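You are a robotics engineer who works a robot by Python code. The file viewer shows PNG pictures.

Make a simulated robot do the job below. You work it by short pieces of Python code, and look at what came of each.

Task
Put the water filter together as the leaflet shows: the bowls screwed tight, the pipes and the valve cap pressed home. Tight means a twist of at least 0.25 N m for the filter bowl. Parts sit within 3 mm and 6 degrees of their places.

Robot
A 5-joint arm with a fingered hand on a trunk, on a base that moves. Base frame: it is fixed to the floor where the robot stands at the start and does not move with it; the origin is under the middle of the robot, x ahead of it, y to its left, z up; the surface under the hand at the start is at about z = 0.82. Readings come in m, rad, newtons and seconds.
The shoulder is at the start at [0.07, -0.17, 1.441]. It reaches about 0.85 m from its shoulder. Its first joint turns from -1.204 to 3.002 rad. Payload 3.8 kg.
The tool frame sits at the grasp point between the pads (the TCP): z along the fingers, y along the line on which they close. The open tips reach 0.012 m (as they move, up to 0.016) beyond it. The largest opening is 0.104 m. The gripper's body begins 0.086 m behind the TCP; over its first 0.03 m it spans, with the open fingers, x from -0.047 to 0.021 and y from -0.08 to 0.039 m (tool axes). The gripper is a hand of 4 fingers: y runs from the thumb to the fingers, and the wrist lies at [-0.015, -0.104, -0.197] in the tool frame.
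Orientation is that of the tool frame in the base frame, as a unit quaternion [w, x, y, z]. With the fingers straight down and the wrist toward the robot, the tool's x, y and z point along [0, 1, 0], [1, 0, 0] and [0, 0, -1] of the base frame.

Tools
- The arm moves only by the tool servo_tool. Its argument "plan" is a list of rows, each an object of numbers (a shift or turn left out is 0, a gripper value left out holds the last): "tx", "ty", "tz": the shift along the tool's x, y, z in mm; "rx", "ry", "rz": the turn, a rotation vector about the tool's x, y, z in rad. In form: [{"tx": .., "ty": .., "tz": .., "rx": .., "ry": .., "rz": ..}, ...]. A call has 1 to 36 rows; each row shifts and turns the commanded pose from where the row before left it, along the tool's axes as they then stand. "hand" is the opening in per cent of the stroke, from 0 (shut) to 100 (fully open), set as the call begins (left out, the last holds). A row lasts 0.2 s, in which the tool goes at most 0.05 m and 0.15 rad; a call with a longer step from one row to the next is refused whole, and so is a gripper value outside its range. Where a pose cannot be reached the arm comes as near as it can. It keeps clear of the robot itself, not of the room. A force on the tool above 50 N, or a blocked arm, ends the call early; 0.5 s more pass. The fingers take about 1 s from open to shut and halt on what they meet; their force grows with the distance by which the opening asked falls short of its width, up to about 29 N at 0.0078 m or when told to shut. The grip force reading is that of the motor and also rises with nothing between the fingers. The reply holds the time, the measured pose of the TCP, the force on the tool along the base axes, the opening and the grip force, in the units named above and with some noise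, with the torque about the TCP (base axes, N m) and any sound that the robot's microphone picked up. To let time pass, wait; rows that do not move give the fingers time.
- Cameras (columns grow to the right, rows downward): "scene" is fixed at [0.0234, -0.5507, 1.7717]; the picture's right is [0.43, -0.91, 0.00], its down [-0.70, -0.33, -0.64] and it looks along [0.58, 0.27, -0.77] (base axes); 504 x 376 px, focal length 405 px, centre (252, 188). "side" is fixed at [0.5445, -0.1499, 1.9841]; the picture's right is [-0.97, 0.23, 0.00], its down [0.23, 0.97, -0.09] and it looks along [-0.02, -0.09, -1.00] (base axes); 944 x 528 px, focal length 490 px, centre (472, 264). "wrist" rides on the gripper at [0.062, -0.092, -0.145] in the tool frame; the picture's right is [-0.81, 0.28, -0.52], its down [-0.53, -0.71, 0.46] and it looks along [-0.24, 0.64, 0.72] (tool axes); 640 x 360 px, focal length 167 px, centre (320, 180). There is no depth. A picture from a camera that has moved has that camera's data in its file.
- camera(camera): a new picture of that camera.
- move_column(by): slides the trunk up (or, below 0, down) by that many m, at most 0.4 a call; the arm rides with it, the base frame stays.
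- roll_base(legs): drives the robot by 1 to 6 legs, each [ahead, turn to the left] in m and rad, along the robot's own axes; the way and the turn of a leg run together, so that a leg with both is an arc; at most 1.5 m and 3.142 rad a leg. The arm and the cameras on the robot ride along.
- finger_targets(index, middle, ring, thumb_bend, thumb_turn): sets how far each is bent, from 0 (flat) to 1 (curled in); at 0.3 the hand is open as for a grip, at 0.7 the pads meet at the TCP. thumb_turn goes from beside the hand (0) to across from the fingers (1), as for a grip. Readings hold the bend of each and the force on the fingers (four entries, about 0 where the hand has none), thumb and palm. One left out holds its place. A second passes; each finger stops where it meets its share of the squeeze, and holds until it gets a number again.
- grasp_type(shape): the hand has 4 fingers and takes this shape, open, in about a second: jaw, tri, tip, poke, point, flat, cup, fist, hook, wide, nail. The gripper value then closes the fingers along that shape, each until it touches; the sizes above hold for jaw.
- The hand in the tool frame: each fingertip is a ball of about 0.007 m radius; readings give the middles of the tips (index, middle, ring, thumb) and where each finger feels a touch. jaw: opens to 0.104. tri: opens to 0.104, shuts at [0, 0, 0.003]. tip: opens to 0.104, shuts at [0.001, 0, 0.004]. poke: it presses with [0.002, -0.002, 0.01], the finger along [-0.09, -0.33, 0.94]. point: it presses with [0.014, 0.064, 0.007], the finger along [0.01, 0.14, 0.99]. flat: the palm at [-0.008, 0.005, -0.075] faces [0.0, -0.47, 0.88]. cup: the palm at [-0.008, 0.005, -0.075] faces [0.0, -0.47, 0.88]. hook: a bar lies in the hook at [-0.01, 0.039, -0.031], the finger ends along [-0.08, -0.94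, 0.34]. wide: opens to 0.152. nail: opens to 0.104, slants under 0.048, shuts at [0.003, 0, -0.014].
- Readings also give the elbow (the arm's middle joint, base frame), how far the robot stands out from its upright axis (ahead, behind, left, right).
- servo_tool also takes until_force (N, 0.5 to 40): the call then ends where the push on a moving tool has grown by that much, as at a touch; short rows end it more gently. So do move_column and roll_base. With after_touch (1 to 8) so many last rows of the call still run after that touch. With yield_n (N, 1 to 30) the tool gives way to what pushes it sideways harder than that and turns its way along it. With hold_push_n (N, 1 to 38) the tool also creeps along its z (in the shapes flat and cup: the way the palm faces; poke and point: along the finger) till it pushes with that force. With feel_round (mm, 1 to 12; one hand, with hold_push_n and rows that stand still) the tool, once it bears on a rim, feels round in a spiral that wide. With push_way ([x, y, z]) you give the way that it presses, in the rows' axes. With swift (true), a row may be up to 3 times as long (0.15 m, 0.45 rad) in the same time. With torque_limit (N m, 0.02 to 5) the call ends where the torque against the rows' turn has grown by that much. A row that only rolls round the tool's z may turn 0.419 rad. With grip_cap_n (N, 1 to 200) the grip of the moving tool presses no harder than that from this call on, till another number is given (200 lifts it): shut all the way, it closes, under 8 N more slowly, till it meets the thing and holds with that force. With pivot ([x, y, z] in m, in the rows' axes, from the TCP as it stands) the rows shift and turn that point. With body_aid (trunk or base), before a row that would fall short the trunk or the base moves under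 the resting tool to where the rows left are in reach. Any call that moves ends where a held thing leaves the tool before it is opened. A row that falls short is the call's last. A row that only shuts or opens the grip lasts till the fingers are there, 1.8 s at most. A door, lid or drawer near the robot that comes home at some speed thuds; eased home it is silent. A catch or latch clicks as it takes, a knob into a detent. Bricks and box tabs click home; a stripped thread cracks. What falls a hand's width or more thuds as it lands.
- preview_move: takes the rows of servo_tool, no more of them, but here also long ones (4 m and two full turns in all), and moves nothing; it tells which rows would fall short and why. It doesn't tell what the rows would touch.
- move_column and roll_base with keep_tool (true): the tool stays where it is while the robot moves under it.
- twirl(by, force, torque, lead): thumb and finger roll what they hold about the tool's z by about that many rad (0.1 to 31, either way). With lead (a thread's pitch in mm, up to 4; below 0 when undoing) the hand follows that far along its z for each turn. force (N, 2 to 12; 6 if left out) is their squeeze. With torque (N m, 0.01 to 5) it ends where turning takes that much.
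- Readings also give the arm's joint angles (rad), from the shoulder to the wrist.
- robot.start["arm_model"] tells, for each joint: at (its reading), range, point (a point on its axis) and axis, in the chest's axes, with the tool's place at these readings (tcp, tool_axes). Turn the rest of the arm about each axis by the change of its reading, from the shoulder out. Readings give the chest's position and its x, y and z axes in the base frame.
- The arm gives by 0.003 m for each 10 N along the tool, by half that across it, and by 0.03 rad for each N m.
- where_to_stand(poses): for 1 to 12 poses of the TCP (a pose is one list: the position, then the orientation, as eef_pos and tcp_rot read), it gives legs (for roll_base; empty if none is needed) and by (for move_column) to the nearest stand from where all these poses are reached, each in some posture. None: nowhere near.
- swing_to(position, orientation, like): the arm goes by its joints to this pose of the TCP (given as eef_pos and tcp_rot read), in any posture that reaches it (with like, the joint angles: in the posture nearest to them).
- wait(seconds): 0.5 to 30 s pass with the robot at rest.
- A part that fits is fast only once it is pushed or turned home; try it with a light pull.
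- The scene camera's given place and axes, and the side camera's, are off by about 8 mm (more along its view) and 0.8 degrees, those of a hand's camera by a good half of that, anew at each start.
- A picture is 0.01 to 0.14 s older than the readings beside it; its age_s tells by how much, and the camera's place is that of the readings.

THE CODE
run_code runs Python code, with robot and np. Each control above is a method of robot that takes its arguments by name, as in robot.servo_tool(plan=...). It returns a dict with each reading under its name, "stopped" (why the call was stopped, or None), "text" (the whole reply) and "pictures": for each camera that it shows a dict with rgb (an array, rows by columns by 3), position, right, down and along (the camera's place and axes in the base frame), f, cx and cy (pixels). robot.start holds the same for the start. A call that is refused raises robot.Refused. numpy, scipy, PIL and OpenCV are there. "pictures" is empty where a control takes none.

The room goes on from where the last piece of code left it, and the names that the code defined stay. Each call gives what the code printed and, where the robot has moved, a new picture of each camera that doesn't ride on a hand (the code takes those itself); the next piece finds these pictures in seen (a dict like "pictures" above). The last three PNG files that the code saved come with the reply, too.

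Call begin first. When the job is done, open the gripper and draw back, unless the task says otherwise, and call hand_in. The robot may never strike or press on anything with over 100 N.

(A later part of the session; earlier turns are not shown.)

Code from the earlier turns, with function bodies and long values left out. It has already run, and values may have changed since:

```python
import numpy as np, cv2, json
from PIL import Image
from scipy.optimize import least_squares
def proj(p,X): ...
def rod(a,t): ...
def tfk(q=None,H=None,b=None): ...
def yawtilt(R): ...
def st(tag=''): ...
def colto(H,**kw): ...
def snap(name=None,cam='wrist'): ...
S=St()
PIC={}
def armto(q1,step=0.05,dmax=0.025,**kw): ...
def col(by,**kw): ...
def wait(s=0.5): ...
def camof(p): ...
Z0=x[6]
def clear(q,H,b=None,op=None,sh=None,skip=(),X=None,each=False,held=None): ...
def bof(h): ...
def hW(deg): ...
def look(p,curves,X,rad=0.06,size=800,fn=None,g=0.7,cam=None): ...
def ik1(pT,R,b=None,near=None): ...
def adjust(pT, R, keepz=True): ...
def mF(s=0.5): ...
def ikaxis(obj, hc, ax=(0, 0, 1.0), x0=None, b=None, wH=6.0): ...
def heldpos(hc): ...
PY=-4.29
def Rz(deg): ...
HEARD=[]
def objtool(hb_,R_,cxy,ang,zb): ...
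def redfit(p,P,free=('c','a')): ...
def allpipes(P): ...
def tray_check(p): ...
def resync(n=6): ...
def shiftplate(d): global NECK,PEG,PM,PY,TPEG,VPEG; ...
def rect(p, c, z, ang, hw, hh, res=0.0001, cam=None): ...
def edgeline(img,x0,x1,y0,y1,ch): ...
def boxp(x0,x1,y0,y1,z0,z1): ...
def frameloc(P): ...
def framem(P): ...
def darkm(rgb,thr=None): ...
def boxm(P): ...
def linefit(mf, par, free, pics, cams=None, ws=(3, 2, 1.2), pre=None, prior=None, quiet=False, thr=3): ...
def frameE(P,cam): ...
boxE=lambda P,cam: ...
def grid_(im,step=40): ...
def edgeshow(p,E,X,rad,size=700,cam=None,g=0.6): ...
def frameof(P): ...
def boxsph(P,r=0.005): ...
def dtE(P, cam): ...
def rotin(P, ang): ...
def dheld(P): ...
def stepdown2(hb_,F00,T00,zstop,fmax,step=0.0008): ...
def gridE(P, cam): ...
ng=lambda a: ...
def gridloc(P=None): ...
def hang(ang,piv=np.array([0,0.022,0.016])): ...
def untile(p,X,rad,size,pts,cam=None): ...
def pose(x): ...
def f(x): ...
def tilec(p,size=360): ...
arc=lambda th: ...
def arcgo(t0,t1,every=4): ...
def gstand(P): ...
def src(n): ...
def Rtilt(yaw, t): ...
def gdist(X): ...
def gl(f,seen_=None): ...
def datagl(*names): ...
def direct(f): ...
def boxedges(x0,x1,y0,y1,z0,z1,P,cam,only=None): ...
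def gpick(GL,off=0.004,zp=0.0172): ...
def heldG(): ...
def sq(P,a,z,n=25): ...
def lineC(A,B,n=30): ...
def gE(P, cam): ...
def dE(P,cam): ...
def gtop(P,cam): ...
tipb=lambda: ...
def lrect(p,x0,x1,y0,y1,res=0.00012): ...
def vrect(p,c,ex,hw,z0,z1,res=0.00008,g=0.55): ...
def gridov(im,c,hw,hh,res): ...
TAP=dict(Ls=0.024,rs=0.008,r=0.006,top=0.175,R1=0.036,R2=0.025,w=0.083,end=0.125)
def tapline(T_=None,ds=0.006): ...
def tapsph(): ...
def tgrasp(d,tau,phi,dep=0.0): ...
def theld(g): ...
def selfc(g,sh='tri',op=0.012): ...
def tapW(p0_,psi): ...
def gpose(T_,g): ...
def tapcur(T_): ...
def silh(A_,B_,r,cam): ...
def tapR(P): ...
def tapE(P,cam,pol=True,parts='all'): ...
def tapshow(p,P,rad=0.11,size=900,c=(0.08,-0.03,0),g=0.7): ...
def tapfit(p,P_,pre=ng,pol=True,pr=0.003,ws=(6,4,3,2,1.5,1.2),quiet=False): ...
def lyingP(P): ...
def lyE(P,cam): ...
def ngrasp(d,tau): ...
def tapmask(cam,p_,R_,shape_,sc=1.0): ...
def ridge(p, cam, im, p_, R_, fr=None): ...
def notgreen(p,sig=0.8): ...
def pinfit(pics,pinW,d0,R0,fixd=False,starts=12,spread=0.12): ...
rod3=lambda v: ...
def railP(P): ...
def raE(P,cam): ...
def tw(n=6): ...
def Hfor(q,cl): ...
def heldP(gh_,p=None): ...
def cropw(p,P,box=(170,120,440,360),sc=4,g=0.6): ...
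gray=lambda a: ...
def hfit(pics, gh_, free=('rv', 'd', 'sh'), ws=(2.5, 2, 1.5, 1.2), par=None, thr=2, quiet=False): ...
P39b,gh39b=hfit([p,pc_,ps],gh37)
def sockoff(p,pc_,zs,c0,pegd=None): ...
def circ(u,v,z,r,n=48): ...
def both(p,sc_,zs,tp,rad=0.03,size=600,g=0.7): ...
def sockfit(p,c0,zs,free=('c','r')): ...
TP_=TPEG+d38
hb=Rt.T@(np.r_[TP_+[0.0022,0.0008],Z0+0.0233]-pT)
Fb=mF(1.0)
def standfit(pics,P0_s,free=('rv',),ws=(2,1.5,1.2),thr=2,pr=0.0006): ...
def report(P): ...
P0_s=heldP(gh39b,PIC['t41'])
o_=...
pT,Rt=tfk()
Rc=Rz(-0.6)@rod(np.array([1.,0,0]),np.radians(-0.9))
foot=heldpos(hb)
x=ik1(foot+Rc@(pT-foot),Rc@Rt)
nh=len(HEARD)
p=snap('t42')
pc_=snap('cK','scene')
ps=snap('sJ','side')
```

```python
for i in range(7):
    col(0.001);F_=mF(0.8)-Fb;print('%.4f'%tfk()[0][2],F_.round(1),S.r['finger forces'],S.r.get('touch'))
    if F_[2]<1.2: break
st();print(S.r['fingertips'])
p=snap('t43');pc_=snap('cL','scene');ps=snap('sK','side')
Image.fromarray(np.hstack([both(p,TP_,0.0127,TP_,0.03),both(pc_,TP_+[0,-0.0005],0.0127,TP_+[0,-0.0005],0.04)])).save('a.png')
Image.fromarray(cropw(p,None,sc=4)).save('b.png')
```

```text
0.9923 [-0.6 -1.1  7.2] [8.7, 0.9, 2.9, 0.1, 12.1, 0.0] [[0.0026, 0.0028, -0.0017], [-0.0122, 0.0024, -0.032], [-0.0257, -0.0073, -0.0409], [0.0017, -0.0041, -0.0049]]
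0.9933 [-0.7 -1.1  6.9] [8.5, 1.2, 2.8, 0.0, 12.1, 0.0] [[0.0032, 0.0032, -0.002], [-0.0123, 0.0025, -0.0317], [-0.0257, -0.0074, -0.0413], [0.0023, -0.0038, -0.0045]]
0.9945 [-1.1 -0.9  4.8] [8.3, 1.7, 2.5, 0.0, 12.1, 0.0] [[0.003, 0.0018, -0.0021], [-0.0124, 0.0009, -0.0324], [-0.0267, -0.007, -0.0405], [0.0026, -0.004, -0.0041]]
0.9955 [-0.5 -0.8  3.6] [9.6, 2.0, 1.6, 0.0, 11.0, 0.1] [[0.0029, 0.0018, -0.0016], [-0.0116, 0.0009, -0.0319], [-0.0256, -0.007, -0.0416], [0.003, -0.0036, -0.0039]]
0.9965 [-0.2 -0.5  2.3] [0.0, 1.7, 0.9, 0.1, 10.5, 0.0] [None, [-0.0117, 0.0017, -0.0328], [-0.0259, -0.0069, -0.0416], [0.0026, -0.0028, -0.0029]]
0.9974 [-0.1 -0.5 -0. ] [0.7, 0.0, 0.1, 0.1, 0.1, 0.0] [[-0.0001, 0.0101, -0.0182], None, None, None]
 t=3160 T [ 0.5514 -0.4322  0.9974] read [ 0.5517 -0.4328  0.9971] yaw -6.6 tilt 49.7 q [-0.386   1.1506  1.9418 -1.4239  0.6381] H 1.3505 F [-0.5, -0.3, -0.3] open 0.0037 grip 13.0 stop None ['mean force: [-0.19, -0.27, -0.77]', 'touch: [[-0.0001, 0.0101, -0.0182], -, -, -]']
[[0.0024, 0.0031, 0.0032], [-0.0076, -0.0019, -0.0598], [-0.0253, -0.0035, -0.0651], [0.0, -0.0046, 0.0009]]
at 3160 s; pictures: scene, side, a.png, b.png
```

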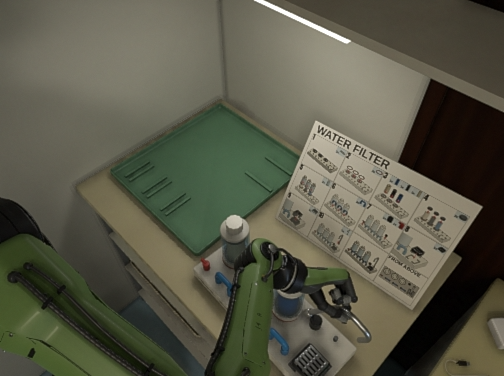

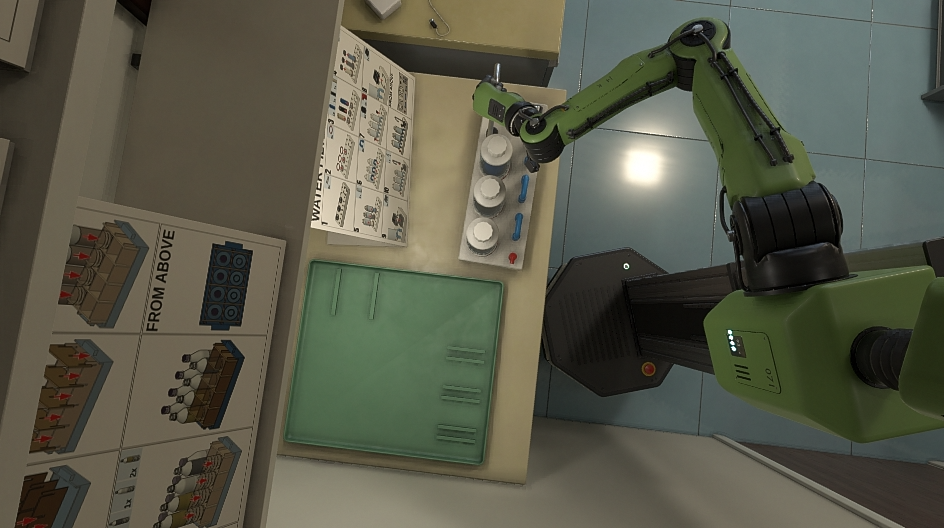

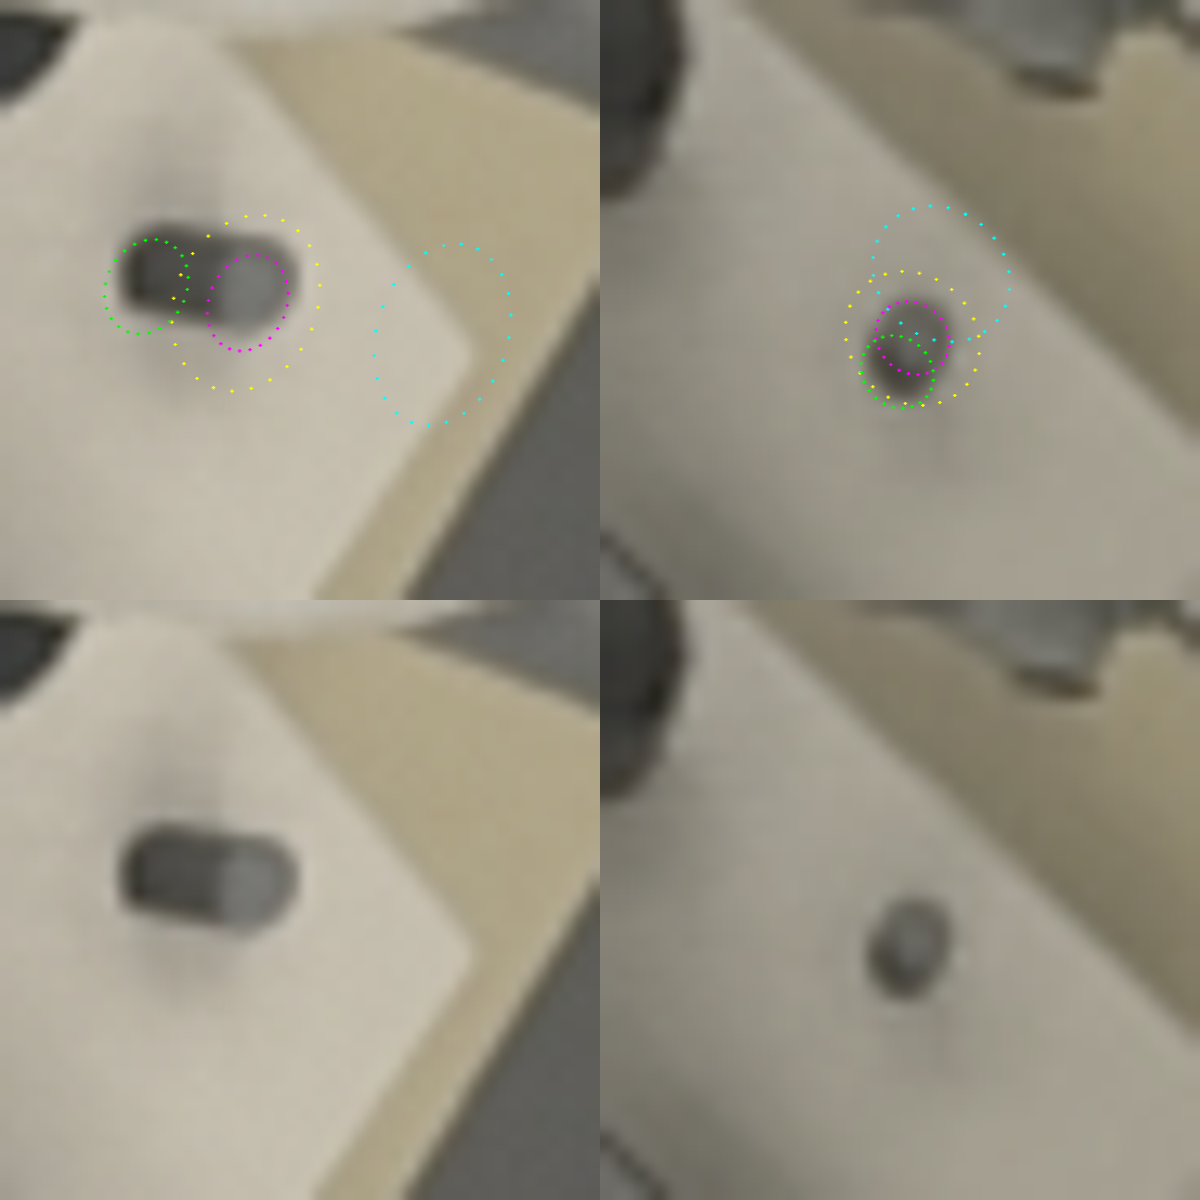

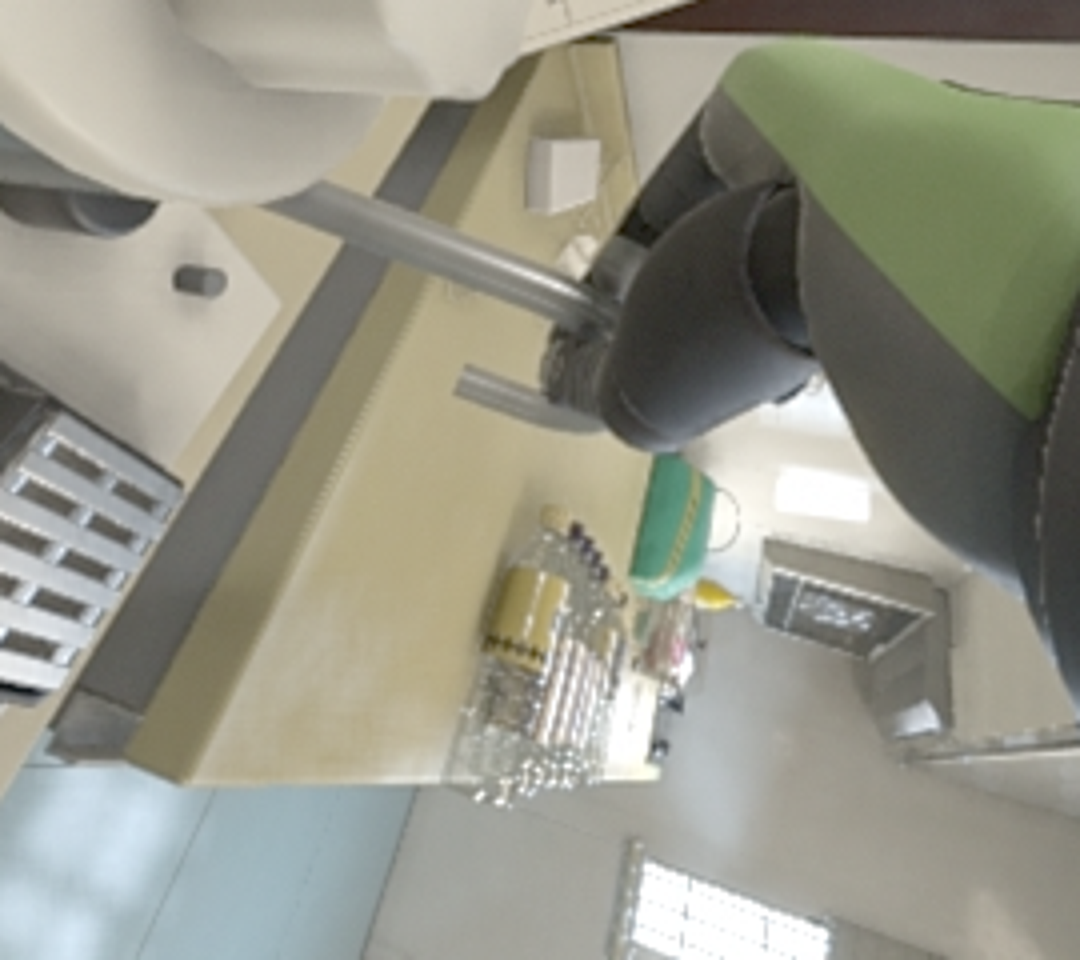

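```python
wait(2.0);print(S.r['mean force'],S.r.get('touch'),S.r['finger forces'],HEARD[-2:])
p=snap('t44');pc_=snap('cM','scene');ps=snap('sL','side');pT,Rt=tfk()
Image.fromarray(np.hstack([look(k,[],pT+[0,0,-0.04],0.12,900,g=0.6) for k in (ps,pc_)])).save('a.png')
Image.fromarray((255*(cv2.resize(p['rgb'],None,fx=2.8,fy=2.8,interpolation=cv2.INTER_CUBIC)/255.)**0.65).astype(np.uint8)).save('b.png')
print(pT,Rt.round(2),pT+Rt@np.array(S.r['touch'][0]))
```

```text
[-0.17, 0.1, -0.65] [[-0.0002, 0.0103, -0.0188], None, None, None] [0.7, 0.1, 0.1, 0.1, 0.1, 0.0] [(2237.4, 'heard: pop'), (2331.0, 'heard: snap')]
[ 0.5514 -0.4322  0.9974] [[ 0.08  0.99 -0.09]
 [ 0.64 -0.12 -0.76]
 [-0.76  0.   -0.65]] [ 0.5633 -0.4193  1.0098]
at 3162 s; pictures: scene, side, a.png, b.png
```

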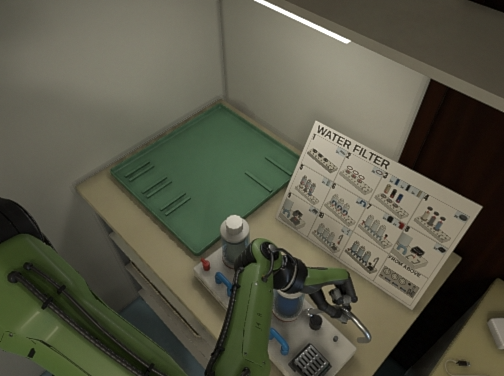

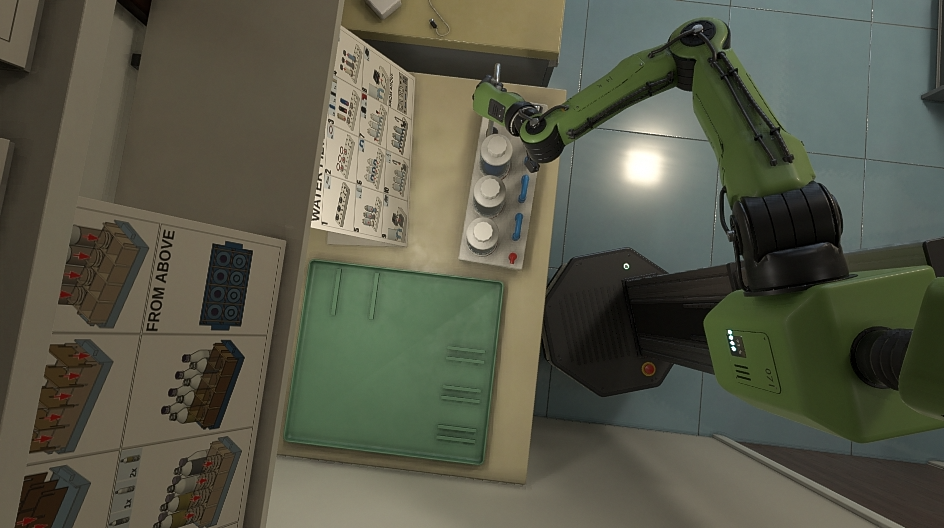

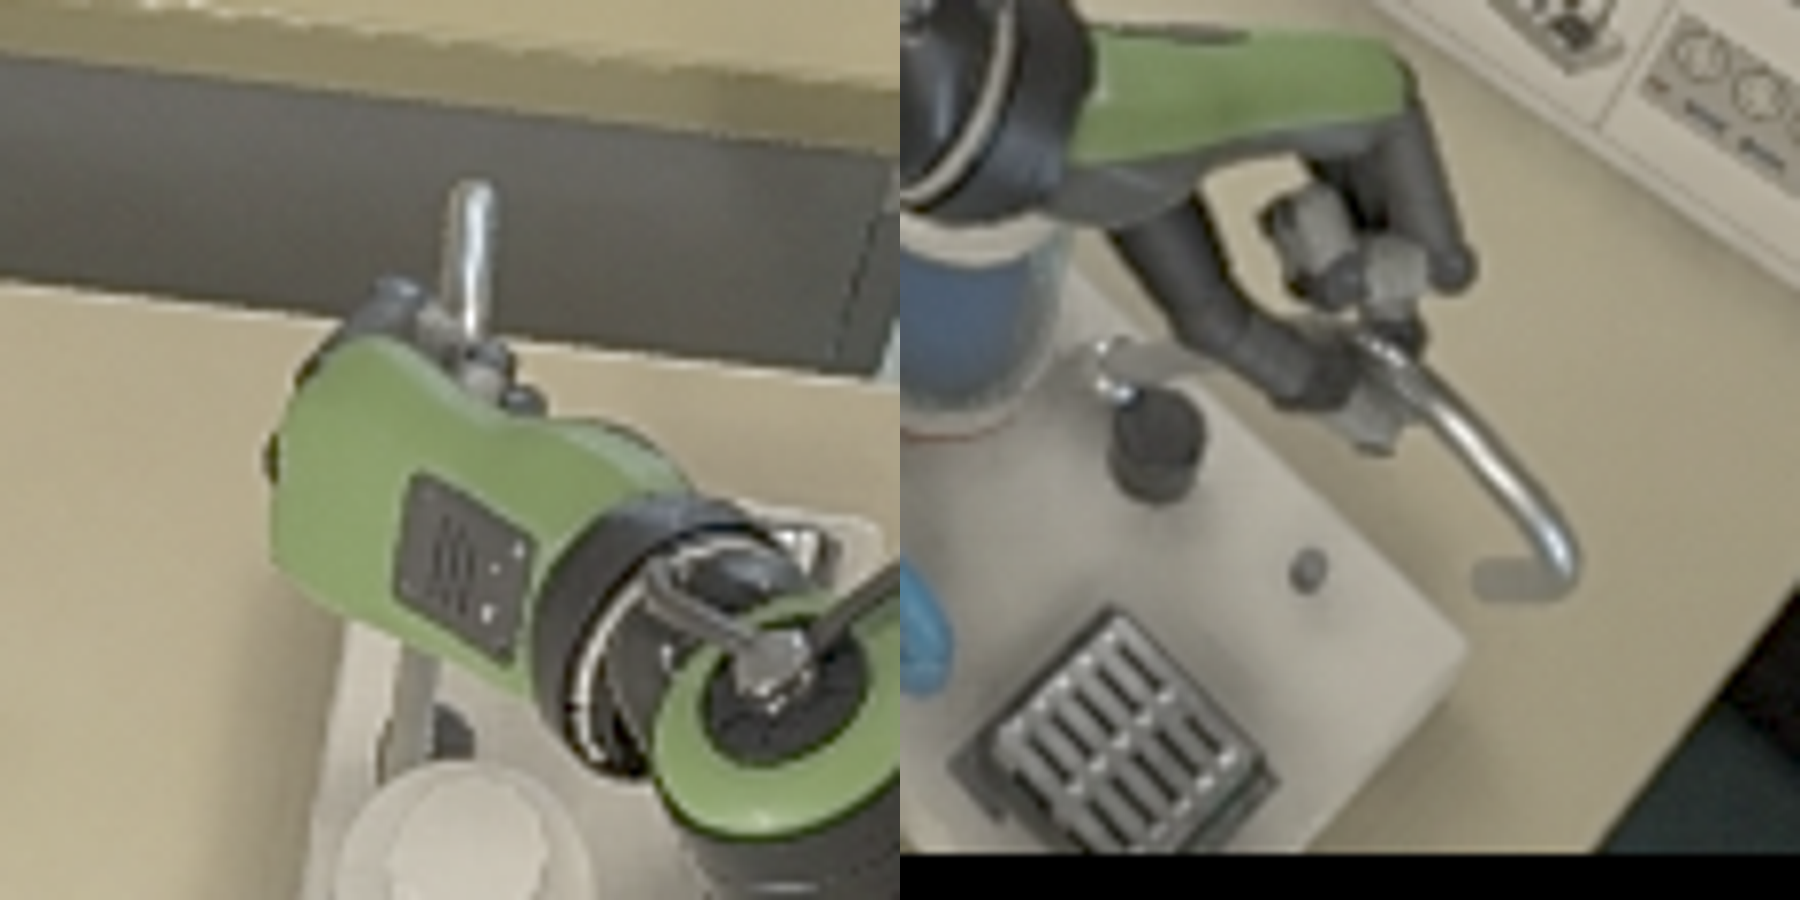

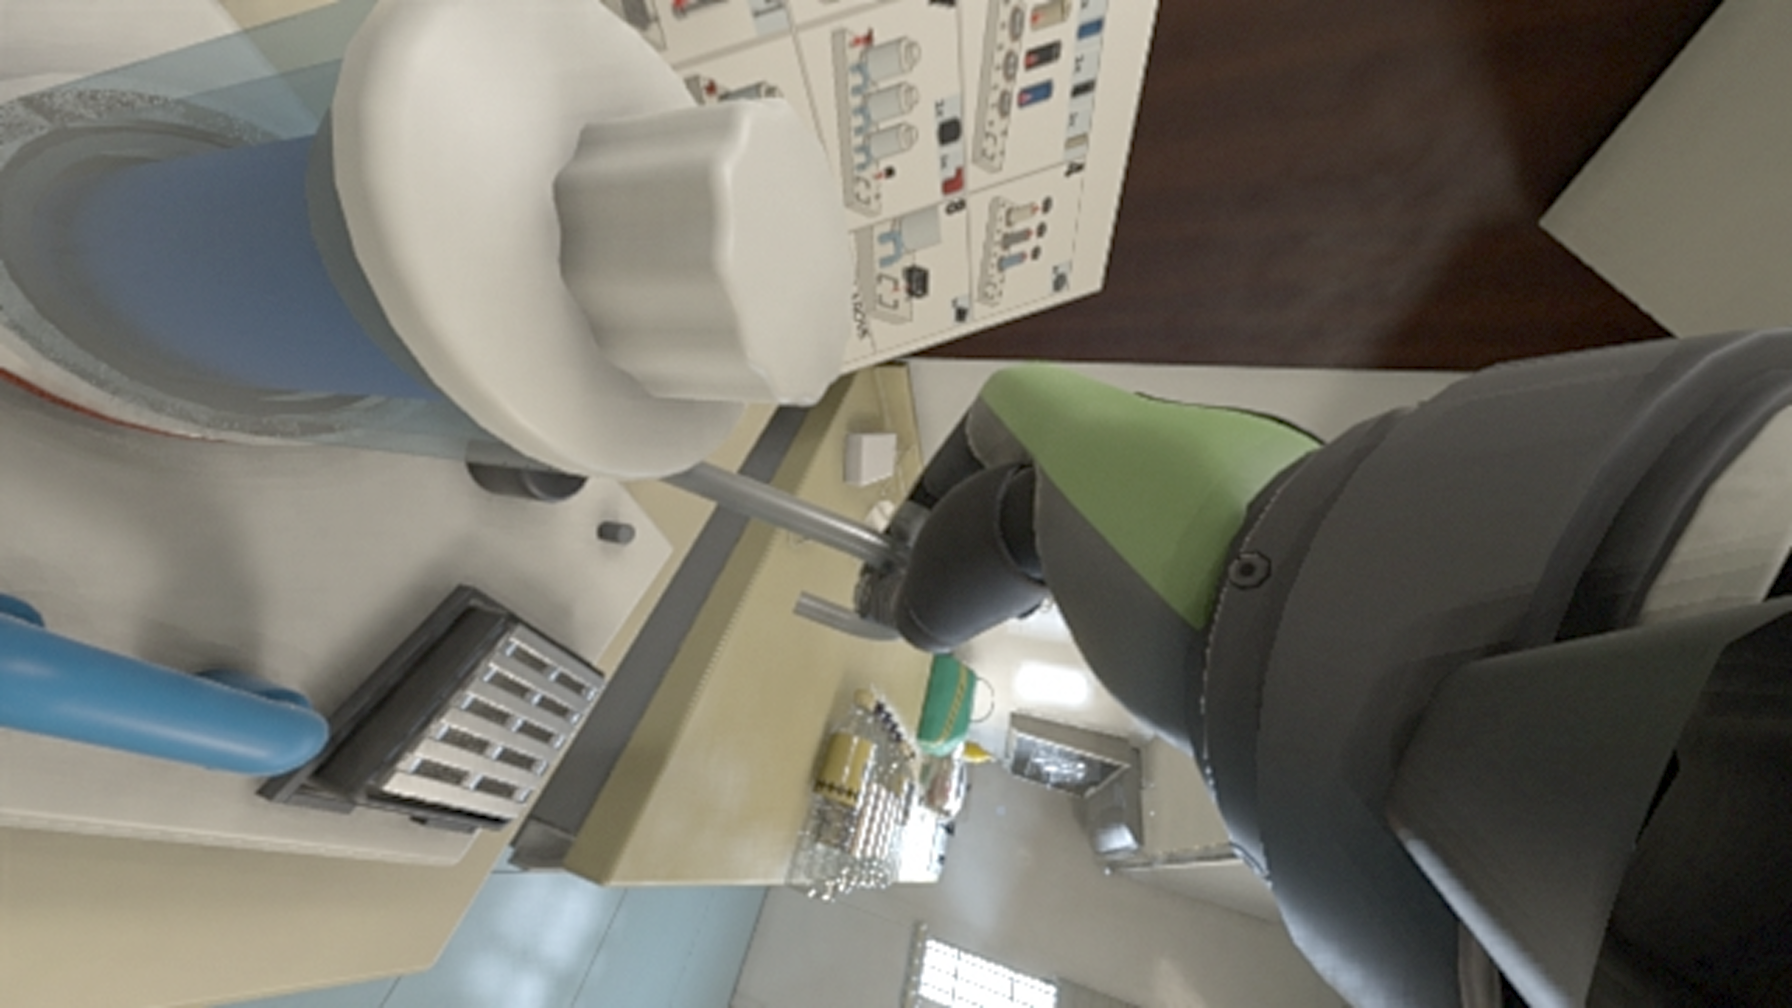

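```python
def hookP(t,yaw,hook,a_h=0.150):
    t=np.radians(t);R_=Rz(yaw)@np.c_[[0,-np.sin(t),np.cos(t)],[0,np.cos(t),np.sin(t)],[-1,0,0]];X=tapline(ds=0.001);i=np.argmin(np.abs(X[:len(X)-14,0]-a_h));return dict(TAP,p=hook-R_@X[i],R0=R_,rv=np.zeros(3))
def croppt(k,X,rad,size,xy):
    c=camof(k);uv=proj(c,X);h=int(max(12,c['f']*rad/((X-c['position'])@c['along'])));return np.array([int(uv[0])-h,int(uv[1])-h])+np.array(xy)*2*h/size-0.5
Xc=pT+[0,0,-0.04]
obs=[(pc_,[0.0245,0,0],croppt(pc_,Xc,0.12,900,(1118-900,368))),(pc_,[0.125,-0.082,0],croppt(pc_,Xc,0.12,900,(1485-900,580))),(p,[0.125,-0.082,0],np.array([802,604])/2.8-0.5),(ps,[0.0245,0,0],croppt(ps,Xc,0.12,900,(408,748)))]
hook=pT+Rt@np.array([-0.0002,0.0103,-0.0188])+[-0.002,0.001,0.0045];Ph=hookP(32,0,hook)
def f(x):
    R_=rod3(x[:3])@Ph['R0'];p_=Ph['p']+x[3:];X=tapline(ds=0.001)@R_.T+p_
    return np.r_[np.concatenate([proj(camof(k),p_+R_@np.array(a))-uv for k,a,uv in obs]),np.linalg.norm(X-hook,axis=1).min()/0.002,x[:3]/0.5,x[3:]/0.05]
s_=least_squares(f,np.zeros(6));print(s_.fun.round(1));Ph=dict(Ph,R0=rod3(s_.x[:3])@Ph['R0'],p=Ph['p']+s_.x[3:])
oH=standfit([p,ps,pc_],Ph,('rv','p'),ws=(3,2,1.5,1.2),pr=0.003);RH=tapR(oH);print(RH.round(2),oH['p'])
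ghH=(RH.T@(pT-oH['p']),RH.T@Rt);S.held=theld(ghH);print(clear(S.q,S.H,each=True))
Image.fromarray(np.hstack([tapshow(k,oH,0.12,640) for k in (p,ps,pc_)])).save('a.png')
```

```text
[ 1.2  0.2  1.6  0.1  1.9  1.3  0.   5.8  1.6 -0.3  0.2 -0.1 -0.1 -0.3 -0.3]
linefit n 203 med 0.34 {'rv': [0.0387, -0.0764, 0.0403], 'p': [0.5576, -0.35, 0.8679]}
[[-0.01  0.02 -1.  ]
 [-0.44  0.9   0.02]
 [ 0.9   0.44 -0.  ]] [ 0.5576 -0.35    0.8679]
{'vcap': -0.0017, 'plate': -0.0014, 'b2:c': 0.0022, 'oring2': 0.0023, 'b2': 0.0047}
at 3162 s; pictures: a.png
```

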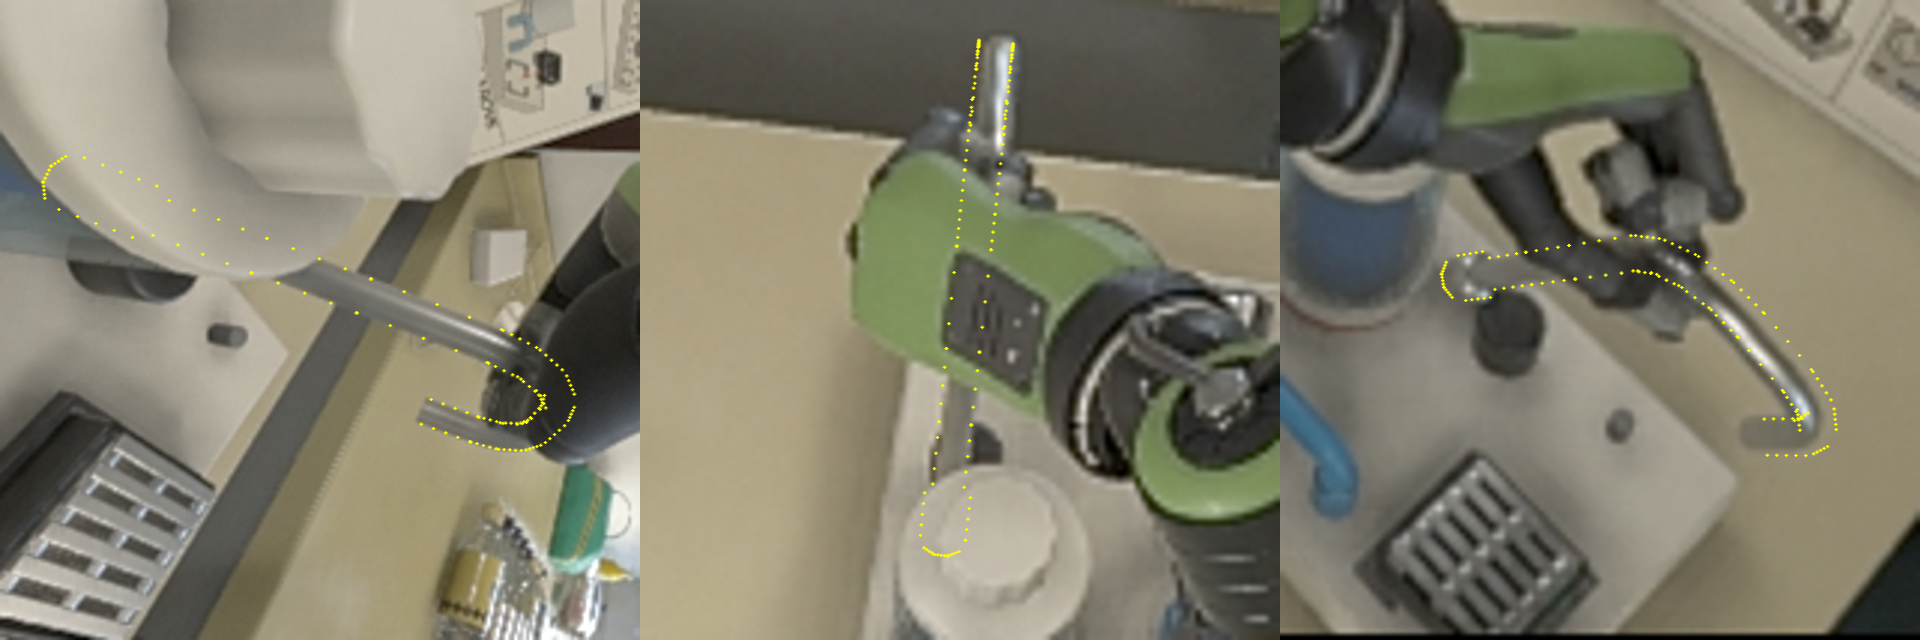

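```python
Fh=mF(1.0)
for dz in (0.006,0.012,0.02):
    r=col(dz,until_force=1.5);F_=mF(0.8)-Fh;print(dz,r['stopped'],F_.round(1),S.r.get('touch'),S.r['finger forces'])
    if r['stopped'] or abs(F_[2])>0.7: break
st();p=snap('t45');pc_=snap('cN','scene');ps=snap('sM','side');pT,Rt=tfk()
Image.fromarray(np.hstack([tapshow(k,heldP(ghH),0.12,640) for k in (p,ps,pc_)])).save('a.png')
```

```text
0.006 None [ 0.4 -0.3 -0.2] [[0.0008, 0.0096, -0.018], None, None, None] [0.7, 0.0, 0.1, 0.1, 0.0, 0.1]
0.012 None [ 0.2 -0.1 -0.4] [[0.0017, 0.0101, -0.0179], None, None, None] [0.7, 0.0, 0.0, 0.1, 0.1, 0.0]
0.02 None [-0.1 -0.2  0. ] [[0.0009, 0.0102, -0.017], None, None, None] [0.7, 0.0, 0.0, 0.0, 0.0, 0.0]
 t=3170 T [ 0.5514 -0.4323  1.0352] read [ 0.5514 -0.4332  1.0341] yaw -6.6 tilt 49.7 q [-0.3855  1.1496  1.9411 -1.4237  0.6366] H 1.3885 F [0.2, 0.0, -1.4] open 0.0037 grip 13.1 stop None ['mean force: [-0.33, 0.06, -0.29]', 'touch: [[0.0009, 0.0102, -0.017], -, -, -]']
at 3170 s; pictures: scene, side, a.png
```

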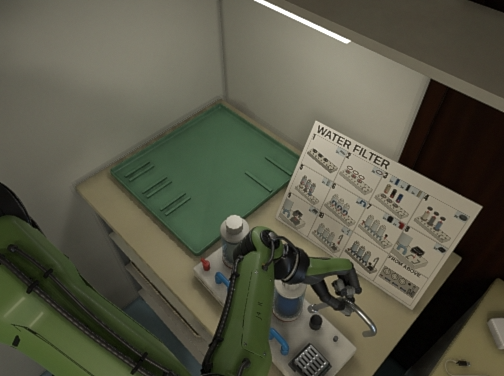

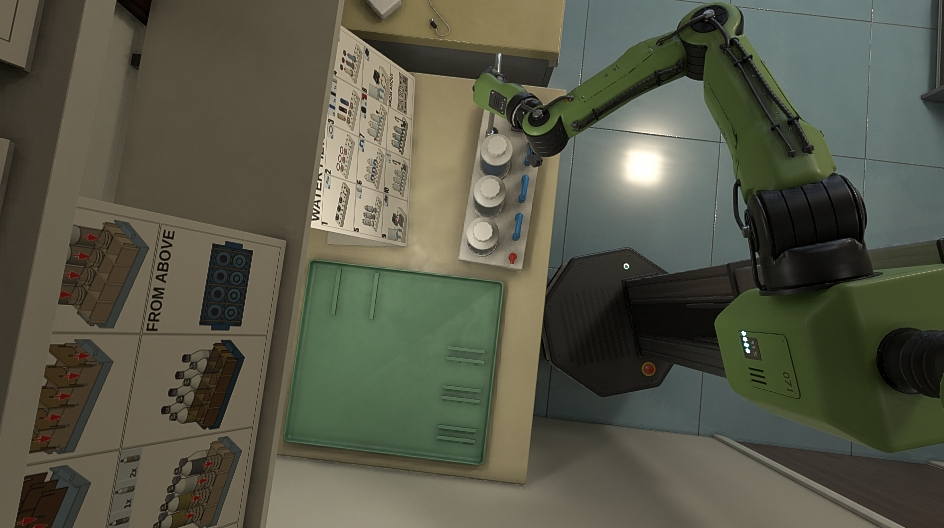

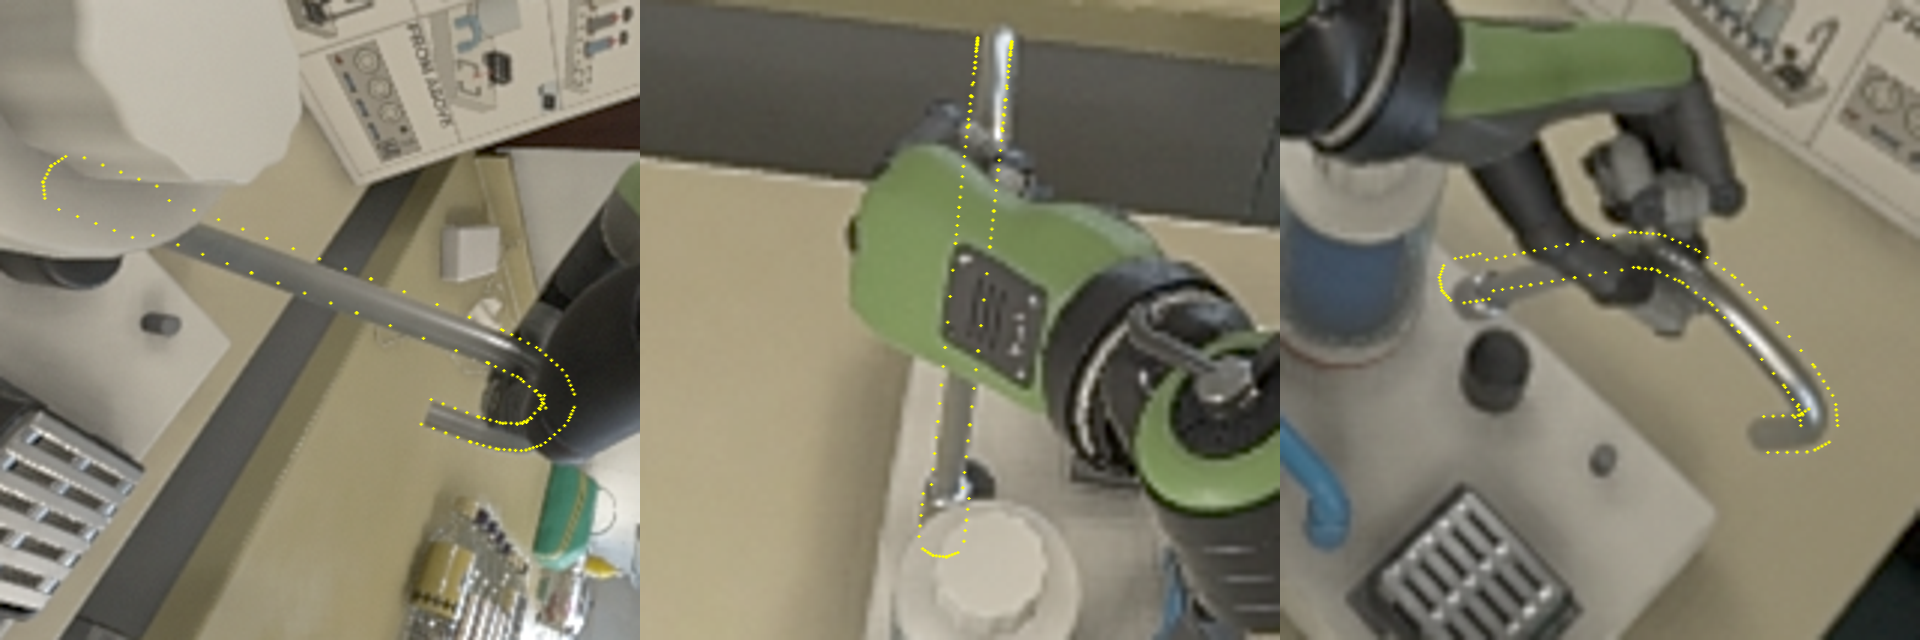

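```python
r=colto(1.486,until_force=1.5);print(r and r['stopped']);wait(1.5);st()
p=snap('t46');pc_=snap('cO','scene');ps=snap('sN','side');pT,Rt=tfk()
best_=None
for t in (22,26,30):
  for ah in (0.146,0.152,0.158):
    hook=pT+Rt@np.array([0.0005,0.0102,-0.018])+[-0.002,0.001,0.0045];o_=linefit(lambda P,c:tapE(P,c,False),hookP(t,-3,hook,ah),['rv','p'],[p,ps,pc_],pre=gray,ws=(4,3,2,1.5),prior={'rv':0.1,'p':0.005},thr=2,quiet=True)
    sc=o_['n']/(o_['med']+0.2)
    if best_ is None or sc>best_[0]: best_=(sc,o_)
oH=best_[1];RH=tapR(oH);print(oH['n'],oH['med'],RH.round(2),oH['p'])
ghH=(RH.T@(pT-oH['p']),RH.T@Rt);S.held=theld(ghH)
print([(h,)+clear(S.q,S.H,bof(hW(h))) for h in range(16,72,4)])
Image.fromarray(np.hstack([tapshow(k,oH,0.12,640) for k in (p,ps,pc_)])).save('a.png')
```

```text
None
 t=3178 T [ 0.5513 -0.4324  1.1326] read [ 0.5517 -0.4329  1.1318] yaw -6.6 tilt 49.7 q [-0.3854  1.1494  1.9408 -1.4234  0.6361] H 1.4860 F [0.5, 0.1, -1.4] open 0.0037 grip 12.9 stop None ['mean force: [0.01, 0.09, -0.64]', 'touch: [[0.0015, 0.0101, -0.0171], -, -, -]']
192 0.34517851770351393 [[-0.04  0.12 -0.99]
 [-0.32  0.94  0.12]
 [ 0.95  0.32  0.  ]] [ 0.5686 -0.3632  0.9928]
[(16, 0.0211, 'b2'), (20, 0.0176, 'b2'), (24, 0.0404, 'b2'), (28, 0.0557, 'b1'), (32, 0.0699, 'b1'), (36, 0.0817, 'b0'), (40, 0.0892, 'b0'), (44, 0.1044, 'leaf'), (48, 0.1005, 'leaf'), (52, 0.0914, 'leaf'), (56, 0.1043, 'leaf'), (60, 0.1362, 'leaf'), (64, 0.1461, 'shelf'), (68, 0.1494, 'shelf')]
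at 3178 s; pictures: scene, side, a.png
```

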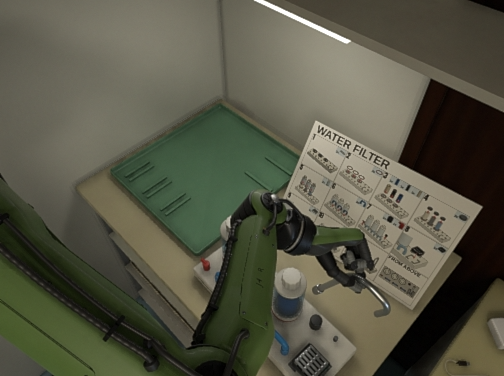

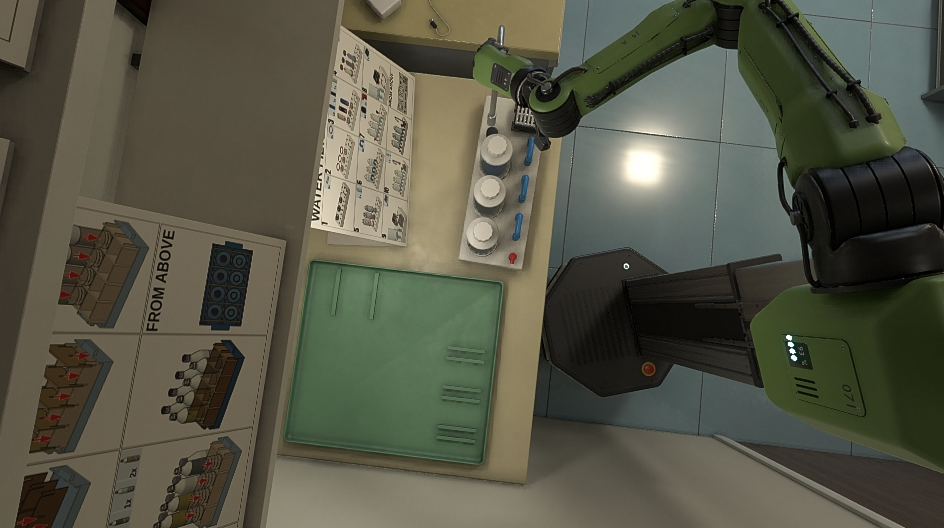

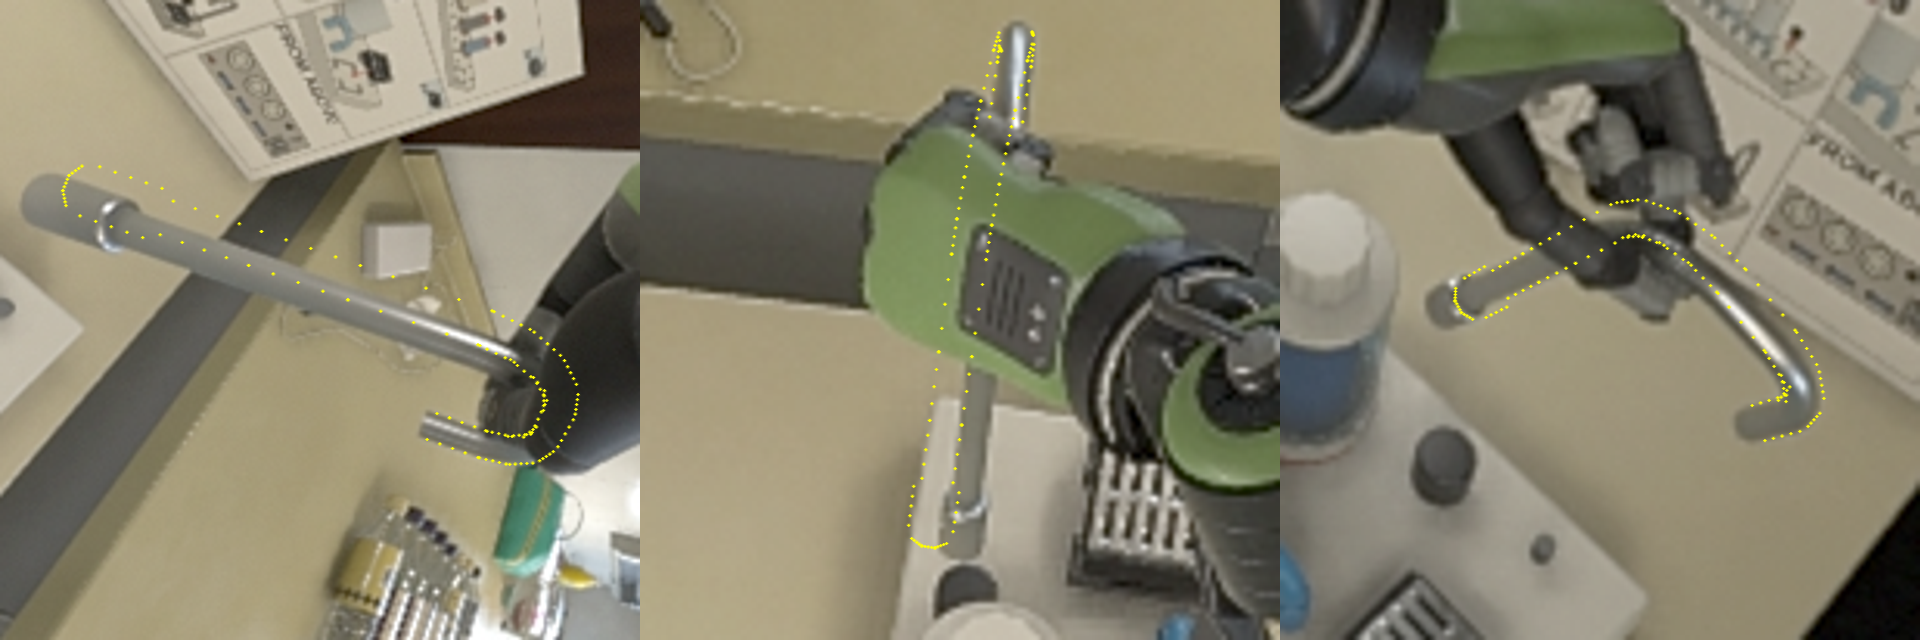

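```python
Xc=oH['p']+RH@np.array([0.08,-0.03,0]);cp=lambda k,xy:croppt(k,Xc,0.12,640,xy)
obs=[(p,[0,0,0],cp(p,(48,203))),(p,[0.0245,0,0],cp(p,(118,224))),(p,[0.125,-0.082,0],cp(p,(425,424))),(ps,[0,0,0],cp(ps,(322,543))),(ps,[0.0245,0,0],cp(ps,(326,503))),(pc_,[0.0245,0,0],cp(pc_,(190,295))),(pc_,[0.125,-0.082,0],cp(pc_,(472,424)))]
def kpfit(obs,Ph):
    def f(x):
        R_=rod3(x[:3])@tapR(Ph);p_=Ph['p']+x[3:];return np.concatenate([proj(camof(k),p_+R_@np.array(a))-uv for k,a,uv in obs])
    s_=least_squares(f,np.zeros(6),x_scale=0.01);print(s_.fun.round(1));return dict(TAP,R0=rod3(s_.x[:3])@tapR(Ph),p=Ph['p']+s_.x[3:],rv=np.zeros(3))
oK=kpfit(obs,oH);oK=standfit([p,ps,pc_],oK,('rv','p'),ws=(1.5,1.2),pr=0.002);RH=tapR(oK);print(RH.round(2),oK['p'])
ghH=(RH.T@(pT-oK['p']),RH.T@Rt);S.held=theld(ghH)
tw_=pT+Rt@np.array([0.001,0.0101,-0.0175]);print('hook in tap frame',RH.T@(tw_-oK['p']))
print([(h,)+clear(S.q,S.H,bof(hW(h))) for h in range(16,40,2)])
Image.fromarray(np.hstack([tapshow(k,oK,0.12,640) for k in (p,ps,pc_)])).save('a.png')
```

```text
[-0.3 -0.1  1.2  1.1 -0.9 -0.5 -0.3  0.6 -0.1 -0.1 -0.2  0.3 -1.2 -0.7]
linefit n 229 med 0.21 {'rv': [0.0247, -0.0057, 0.0052], 'p': [0.5568, -0.3569, 0.9941]}
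[[-0.02  0.01 -1.  ]
 [-0.36  0.93  0.01]
 [ 0.93  0.36 -0.01]] [ 0.5568 -0.3569  0.9941]
hook in tap frame [ 0.1616 -0.0043 -0.0087]
[(16, 0.0112, 'b2'), (18, 0.0043, 'b2'), (20, 0.0057, 'b2'), (22, 0.0152, 'b2'), (24, 0.0301, 'b2'), (26, 0.0419, 'b1'), (28, 0.0426, 'b1'), (30, 0.048, 'b1'), (32, 0.0575, 'b1'), (34, 0.07, 'b1'), (36, 0.0685, 'b0'), (38, 0.0706, 'b0')]
at 3178 s; pictures: a.png
```

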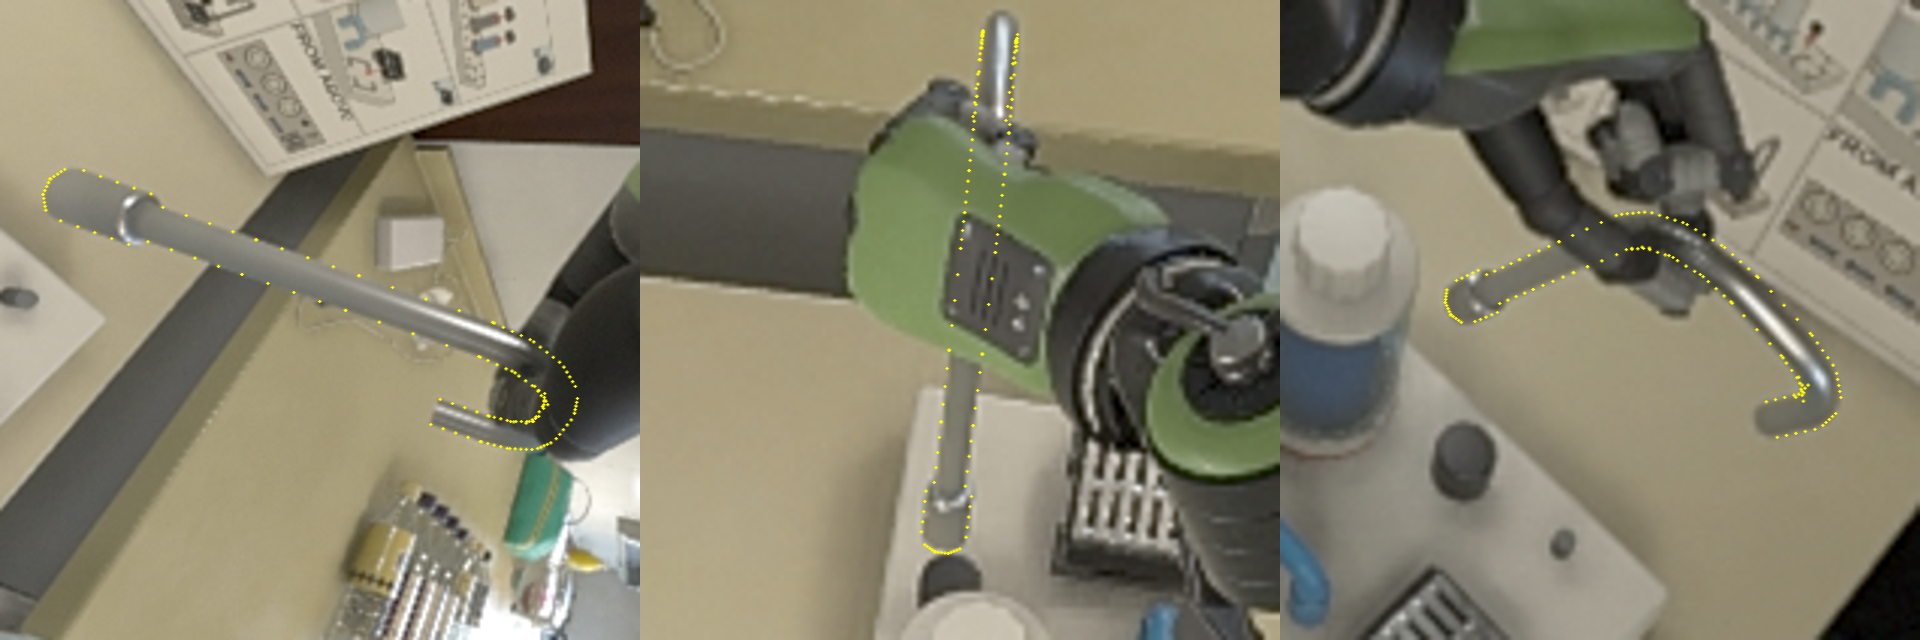

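```python
HK=np.array([-0.002,0.006,-0.019]);pT,Rt=tfk();axv=Rt.T@np.array([0,0,-1.]);hk=pT+Rt@HK
x=ikaxis(hk+[0.04,-0.005,0.03],HK,axv,wH=300.);print(x.round(3),yawtilt(tfk(x[:5],x[5])[1]),min(clear(S.q+(x[:5]-S.q)*t,S.H) for t in np.linspace(0,1,10)))
print([(h,)+clear(x[:5],S.H,bof(hW(h))) for h in range(16,72,4)])
assert abs(x[5]-S.H)<0.004
assert armto(x[:5],step=0.012,dmax=0.003);wait(1);st()
```

```text
[-0.117  1.038  1.834 -1.508  0.414  1.486] (np.float64(-11.08778613272624), np.float64(49.73328406751459)) (0.0123, 'b2')
[(16, 0.0534, 'b2'), (20, 0.0593, 'b2'), (24, 0.0813, 'b2'), (28, 0.0921, 'b1'), (32, 0.1084, 'b1'), (36, 0.1091, 'leaf'), (40, 0.0977, 'leaf'), (44, 0.0978, 'leaf'), (48, 0.0852, 'leaf'), (52, 0.0823, 'leaf'), (56, 0.1007, 'shelf'), (60, 0.1041, 'shelf'), (64, 0.1066, 'shelf'), (68, 0.1105, 'shelf')]
 t=3184 T [ 0.5903 -0.437   1.1621] read [ 0.5904 -0.4374  1.1606] yaw -11.1 tilt 49.7 q [-0.1188  1.0384  1.8337 -1.5063  0.4152] H 1.4860 F [-0.2, 0.2, -0.4] open 0.0037 grip 13.1 stop None ['mean force: [-0.22, -0.08, -0.57]', 'touch: [[0.0003, 0.0099, -0.0169], -, -, -]']
at 3184 s; pictures: scene, side
```

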